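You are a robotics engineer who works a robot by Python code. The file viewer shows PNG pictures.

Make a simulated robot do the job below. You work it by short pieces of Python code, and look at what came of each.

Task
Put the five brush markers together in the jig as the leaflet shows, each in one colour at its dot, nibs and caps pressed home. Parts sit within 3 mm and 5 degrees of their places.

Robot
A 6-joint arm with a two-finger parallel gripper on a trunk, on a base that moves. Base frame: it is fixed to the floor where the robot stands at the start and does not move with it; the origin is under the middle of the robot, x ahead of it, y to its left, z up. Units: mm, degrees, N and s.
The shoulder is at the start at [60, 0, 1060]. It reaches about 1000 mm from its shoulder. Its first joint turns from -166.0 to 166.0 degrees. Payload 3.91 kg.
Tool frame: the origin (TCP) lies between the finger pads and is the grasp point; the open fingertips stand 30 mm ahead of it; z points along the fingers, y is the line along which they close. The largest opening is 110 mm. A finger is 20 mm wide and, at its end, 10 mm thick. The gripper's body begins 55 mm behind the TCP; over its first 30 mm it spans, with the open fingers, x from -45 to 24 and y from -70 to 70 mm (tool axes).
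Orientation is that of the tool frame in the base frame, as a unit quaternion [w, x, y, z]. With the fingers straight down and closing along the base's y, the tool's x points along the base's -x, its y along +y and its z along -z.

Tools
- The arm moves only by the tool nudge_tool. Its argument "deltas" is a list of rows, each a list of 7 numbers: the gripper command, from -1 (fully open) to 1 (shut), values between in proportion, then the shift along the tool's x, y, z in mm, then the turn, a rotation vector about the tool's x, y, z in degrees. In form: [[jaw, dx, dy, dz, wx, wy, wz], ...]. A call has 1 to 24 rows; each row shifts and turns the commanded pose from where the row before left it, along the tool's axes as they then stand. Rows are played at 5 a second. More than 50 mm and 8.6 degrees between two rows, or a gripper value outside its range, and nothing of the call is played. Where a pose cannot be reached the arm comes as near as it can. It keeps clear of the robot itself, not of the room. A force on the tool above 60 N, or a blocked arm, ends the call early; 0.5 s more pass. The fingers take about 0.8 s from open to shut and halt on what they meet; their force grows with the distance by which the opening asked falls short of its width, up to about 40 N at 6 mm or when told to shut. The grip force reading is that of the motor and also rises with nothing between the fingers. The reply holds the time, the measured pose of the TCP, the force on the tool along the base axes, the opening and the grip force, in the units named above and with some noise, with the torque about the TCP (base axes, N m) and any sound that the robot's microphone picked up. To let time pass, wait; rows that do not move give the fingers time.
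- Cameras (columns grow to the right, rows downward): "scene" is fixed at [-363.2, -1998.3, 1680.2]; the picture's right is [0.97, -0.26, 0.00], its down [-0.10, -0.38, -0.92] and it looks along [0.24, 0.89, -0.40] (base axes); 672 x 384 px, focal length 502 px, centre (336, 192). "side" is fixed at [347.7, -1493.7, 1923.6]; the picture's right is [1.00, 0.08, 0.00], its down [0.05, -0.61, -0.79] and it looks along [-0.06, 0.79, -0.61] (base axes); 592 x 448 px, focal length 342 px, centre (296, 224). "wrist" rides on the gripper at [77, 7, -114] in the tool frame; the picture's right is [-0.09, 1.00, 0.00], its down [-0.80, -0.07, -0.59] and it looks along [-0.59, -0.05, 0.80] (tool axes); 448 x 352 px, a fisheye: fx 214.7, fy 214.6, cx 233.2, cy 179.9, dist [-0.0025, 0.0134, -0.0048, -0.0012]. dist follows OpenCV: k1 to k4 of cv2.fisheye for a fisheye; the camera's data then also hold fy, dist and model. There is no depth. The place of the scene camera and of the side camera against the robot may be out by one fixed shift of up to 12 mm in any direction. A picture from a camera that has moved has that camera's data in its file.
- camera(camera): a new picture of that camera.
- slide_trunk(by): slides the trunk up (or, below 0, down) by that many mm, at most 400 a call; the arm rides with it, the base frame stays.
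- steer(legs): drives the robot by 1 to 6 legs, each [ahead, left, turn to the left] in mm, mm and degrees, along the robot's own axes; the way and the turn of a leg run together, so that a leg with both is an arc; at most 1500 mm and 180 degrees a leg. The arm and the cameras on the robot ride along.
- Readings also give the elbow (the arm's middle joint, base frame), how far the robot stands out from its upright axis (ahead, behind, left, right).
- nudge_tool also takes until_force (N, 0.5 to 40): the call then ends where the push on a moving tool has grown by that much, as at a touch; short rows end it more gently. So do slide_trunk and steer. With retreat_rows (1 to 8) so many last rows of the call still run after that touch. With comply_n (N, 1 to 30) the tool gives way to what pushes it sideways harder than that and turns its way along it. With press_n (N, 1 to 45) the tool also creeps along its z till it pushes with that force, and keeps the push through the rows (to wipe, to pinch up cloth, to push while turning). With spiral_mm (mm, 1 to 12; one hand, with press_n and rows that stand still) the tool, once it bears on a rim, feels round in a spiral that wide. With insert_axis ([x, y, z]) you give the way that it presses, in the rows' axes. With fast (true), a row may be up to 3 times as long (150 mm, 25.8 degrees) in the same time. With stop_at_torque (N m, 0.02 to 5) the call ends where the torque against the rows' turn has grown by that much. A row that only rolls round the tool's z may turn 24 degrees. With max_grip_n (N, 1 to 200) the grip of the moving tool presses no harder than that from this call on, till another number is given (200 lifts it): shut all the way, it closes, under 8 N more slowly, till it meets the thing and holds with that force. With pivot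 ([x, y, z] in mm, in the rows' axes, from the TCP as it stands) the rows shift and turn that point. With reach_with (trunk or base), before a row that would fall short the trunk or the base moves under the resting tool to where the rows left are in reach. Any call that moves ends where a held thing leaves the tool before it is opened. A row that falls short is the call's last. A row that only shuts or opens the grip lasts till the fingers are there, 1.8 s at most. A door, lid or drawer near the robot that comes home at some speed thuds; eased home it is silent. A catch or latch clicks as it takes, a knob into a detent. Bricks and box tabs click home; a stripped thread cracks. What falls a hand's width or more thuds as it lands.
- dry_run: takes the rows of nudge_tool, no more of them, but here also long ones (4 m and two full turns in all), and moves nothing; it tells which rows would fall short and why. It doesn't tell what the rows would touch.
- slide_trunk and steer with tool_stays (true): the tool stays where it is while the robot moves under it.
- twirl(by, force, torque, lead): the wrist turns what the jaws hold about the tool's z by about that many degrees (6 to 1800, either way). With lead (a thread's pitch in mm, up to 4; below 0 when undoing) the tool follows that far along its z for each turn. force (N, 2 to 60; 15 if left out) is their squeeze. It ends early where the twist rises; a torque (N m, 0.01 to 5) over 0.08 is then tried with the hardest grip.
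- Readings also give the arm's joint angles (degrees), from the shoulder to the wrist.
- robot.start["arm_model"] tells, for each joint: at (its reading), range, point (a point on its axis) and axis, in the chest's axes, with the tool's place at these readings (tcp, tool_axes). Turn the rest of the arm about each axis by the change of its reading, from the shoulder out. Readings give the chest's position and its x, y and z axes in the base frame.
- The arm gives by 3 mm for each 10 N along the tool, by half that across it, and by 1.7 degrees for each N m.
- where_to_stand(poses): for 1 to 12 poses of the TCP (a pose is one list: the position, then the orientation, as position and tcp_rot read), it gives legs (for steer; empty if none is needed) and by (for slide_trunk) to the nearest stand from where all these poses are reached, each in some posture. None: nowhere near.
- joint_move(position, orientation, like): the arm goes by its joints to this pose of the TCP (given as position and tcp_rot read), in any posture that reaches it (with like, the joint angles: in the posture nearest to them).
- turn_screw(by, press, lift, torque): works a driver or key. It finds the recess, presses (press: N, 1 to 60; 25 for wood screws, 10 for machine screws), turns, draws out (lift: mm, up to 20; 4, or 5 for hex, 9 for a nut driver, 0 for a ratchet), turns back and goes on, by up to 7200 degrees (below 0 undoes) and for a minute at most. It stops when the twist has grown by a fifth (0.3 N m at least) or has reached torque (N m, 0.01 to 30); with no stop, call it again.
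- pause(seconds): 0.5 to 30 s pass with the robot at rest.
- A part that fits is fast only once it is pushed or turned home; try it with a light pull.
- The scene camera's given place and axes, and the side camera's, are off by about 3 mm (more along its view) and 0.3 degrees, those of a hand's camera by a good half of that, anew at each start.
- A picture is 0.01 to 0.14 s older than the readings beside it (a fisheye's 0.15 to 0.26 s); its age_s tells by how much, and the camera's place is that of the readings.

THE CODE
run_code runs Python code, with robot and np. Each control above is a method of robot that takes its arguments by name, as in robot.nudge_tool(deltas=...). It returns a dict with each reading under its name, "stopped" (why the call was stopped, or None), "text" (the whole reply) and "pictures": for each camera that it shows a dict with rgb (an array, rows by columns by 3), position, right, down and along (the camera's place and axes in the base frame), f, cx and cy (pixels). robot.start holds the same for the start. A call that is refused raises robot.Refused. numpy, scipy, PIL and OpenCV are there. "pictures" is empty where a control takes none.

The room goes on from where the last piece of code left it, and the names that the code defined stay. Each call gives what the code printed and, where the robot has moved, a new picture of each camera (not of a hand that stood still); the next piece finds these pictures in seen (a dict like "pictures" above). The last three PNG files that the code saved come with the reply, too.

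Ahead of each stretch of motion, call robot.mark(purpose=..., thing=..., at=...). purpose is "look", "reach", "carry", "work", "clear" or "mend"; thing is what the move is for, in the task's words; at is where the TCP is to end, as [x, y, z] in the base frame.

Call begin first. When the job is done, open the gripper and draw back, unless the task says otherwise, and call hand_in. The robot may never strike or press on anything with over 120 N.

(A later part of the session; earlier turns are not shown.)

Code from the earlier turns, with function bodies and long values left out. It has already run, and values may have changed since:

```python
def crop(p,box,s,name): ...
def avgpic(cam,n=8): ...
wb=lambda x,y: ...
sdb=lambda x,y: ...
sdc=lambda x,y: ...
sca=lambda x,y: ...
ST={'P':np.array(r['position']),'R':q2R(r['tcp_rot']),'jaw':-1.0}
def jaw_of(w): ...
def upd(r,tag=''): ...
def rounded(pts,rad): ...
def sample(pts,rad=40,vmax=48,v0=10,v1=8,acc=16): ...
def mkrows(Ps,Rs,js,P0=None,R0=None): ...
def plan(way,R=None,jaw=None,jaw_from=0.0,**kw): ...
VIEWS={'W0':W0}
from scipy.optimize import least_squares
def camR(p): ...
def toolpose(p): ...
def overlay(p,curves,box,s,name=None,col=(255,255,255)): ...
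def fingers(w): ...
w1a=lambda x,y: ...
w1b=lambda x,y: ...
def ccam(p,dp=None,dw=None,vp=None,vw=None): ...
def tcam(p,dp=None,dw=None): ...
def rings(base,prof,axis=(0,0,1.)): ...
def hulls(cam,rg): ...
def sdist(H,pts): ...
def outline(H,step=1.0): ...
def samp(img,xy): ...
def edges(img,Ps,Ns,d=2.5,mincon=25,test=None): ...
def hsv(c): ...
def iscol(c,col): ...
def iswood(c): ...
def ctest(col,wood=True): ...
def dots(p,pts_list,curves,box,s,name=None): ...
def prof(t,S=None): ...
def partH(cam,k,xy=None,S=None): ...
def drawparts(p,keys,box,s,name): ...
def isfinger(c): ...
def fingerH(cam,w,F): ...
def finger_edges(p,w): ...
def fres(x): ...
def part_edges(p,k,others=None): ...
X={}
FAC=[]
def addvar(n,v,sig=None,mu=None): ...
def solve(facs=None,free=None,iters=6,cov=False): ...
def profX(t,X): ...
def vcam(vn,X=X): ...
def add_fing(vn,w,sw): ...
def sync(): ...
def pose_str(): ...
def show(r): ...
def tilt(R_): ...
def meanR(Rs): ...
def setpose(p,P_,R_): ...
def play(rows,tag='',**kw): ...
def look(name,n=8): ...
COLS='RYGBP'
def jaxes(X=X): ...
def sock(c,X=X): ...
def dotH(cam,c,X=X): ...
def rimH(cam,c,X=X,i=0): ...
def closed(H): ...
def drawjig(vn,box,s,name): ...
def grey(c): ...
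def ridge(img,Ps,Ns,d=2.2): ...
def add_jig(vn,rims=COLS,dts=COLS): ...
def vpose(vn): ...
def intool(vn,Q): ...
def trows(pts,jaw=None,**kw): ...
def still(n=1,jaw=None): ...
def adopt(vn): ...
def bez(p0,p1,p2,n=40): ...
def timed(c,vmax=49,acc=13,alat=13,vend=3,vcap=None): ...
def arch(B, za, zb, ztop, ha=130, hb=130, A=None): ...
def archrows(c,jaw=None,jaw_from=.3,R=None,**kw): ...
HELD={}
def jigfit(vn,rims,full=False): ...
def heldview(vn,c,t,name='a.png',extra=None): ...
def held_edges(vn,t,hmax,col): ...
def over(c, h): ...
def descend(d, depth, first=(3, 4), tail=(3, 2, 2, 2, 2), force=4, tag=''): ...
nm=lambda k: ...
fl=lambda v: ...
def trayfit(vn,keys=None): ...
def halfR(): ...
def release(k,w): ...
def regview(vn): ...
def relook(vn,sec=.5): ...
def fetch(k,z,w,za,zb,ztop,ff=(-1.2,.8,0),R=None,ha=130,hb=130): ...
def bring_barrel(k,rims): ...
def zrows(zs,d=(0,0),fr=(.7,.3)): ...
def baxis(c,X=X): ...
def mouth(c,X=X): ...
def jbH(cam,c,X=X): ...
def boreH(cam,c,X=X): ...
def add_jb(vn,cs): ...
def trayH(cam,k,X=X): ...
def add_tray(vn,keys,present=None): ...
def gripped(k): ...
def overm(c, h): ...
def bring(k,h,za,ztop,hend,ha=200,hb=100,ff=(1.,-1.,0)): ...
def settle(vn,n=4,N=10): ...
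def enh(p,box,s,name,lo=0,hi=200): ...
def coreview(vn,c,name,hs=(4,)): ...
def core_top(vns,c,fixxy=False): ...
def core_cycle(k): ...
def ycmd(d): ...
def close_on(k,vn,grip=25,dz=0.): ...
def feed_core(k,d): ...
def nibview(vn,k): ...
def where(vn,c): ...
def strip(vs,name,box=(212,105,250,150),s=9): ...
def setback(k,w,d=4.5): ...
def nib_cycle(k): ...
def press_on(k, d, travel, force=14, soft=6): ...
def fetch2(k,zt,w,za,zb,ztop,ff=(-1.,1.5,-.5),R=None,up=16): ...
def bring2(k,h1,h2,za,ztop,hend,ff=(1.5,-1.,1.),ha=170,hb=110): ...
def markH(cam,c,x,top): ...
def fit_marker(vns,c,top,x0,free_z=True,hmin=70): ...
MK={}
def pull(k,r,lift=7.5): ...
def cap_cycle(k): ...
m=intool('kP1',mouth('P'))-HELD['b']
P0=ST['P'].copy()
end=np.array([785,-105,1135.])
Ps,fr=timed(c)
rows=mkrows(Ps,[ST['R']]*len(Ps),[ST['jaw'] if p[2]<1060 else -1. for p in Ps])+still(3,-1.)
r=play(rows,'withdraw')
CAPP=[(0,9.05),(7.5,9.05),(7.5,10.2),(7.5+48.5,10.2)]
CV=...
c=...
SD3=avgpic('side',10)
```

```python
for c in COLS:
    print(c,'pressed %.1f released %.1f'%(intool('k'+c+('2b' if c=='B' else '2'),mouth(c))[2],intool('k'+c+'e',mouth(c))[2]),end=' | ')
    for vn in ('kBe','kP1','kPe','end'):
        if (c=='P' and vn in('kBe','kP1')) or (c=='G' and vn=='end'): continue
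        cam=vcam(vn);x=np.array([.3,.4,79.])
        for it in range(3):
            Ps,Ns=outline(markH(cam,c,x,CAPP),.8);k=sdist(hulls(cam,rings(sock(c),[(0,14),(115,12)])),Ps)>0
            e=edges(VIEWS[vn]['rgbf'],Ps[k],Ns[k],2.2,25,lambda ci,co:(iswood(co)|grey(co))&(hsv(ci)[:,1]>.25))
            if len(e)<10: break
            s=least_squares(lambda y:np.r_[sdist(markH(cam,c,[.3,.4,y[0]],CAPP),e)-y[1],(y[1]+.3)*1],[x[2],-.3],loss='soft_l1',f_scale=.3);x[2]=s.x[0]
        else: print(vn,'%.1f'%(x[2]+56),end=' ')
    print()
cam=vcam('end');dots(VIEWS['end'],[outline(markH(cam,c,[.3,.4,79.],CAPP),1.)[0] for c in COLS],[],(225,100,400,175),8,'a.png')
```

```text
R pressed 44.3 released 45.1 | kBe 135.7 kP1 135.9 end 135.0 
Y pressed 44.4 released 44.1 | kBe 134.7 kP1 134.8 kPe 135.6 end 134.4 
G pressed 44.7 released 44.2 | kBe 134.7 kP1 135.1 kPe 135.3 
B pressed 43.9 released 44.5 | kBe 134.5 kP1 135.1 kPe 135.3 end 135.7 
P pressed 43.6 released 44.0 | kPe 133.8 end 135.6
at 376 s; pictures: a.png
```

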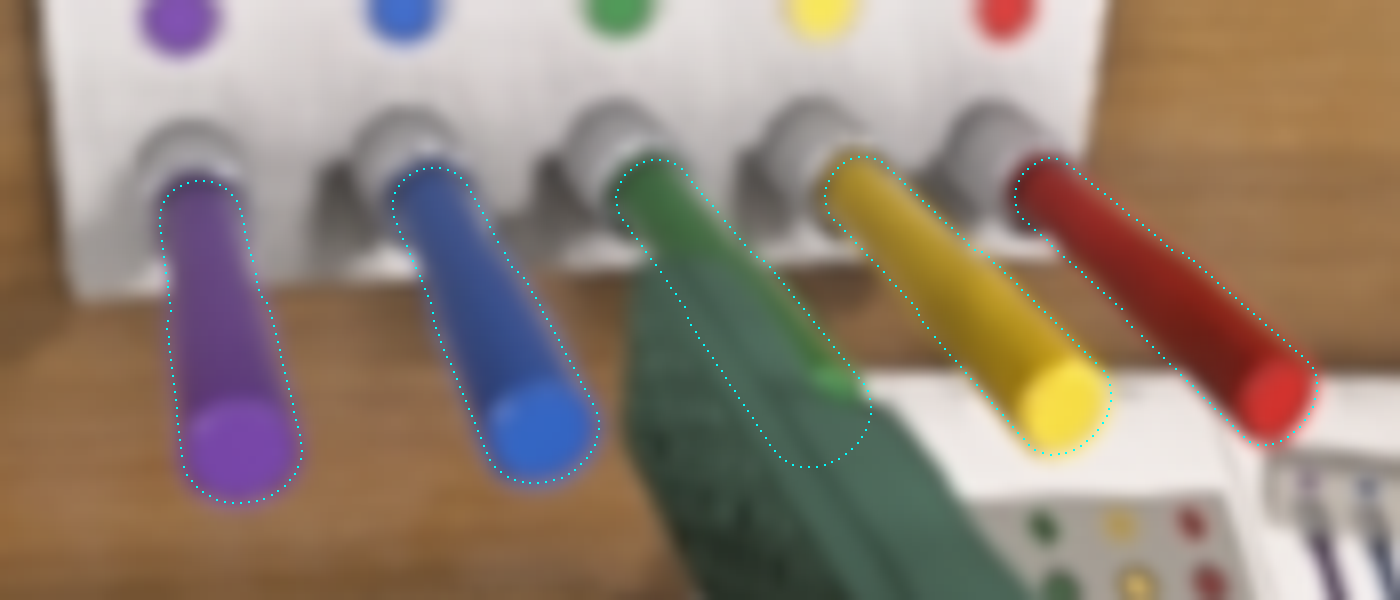

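Request:
hand_in()

```text
Handed in.
```

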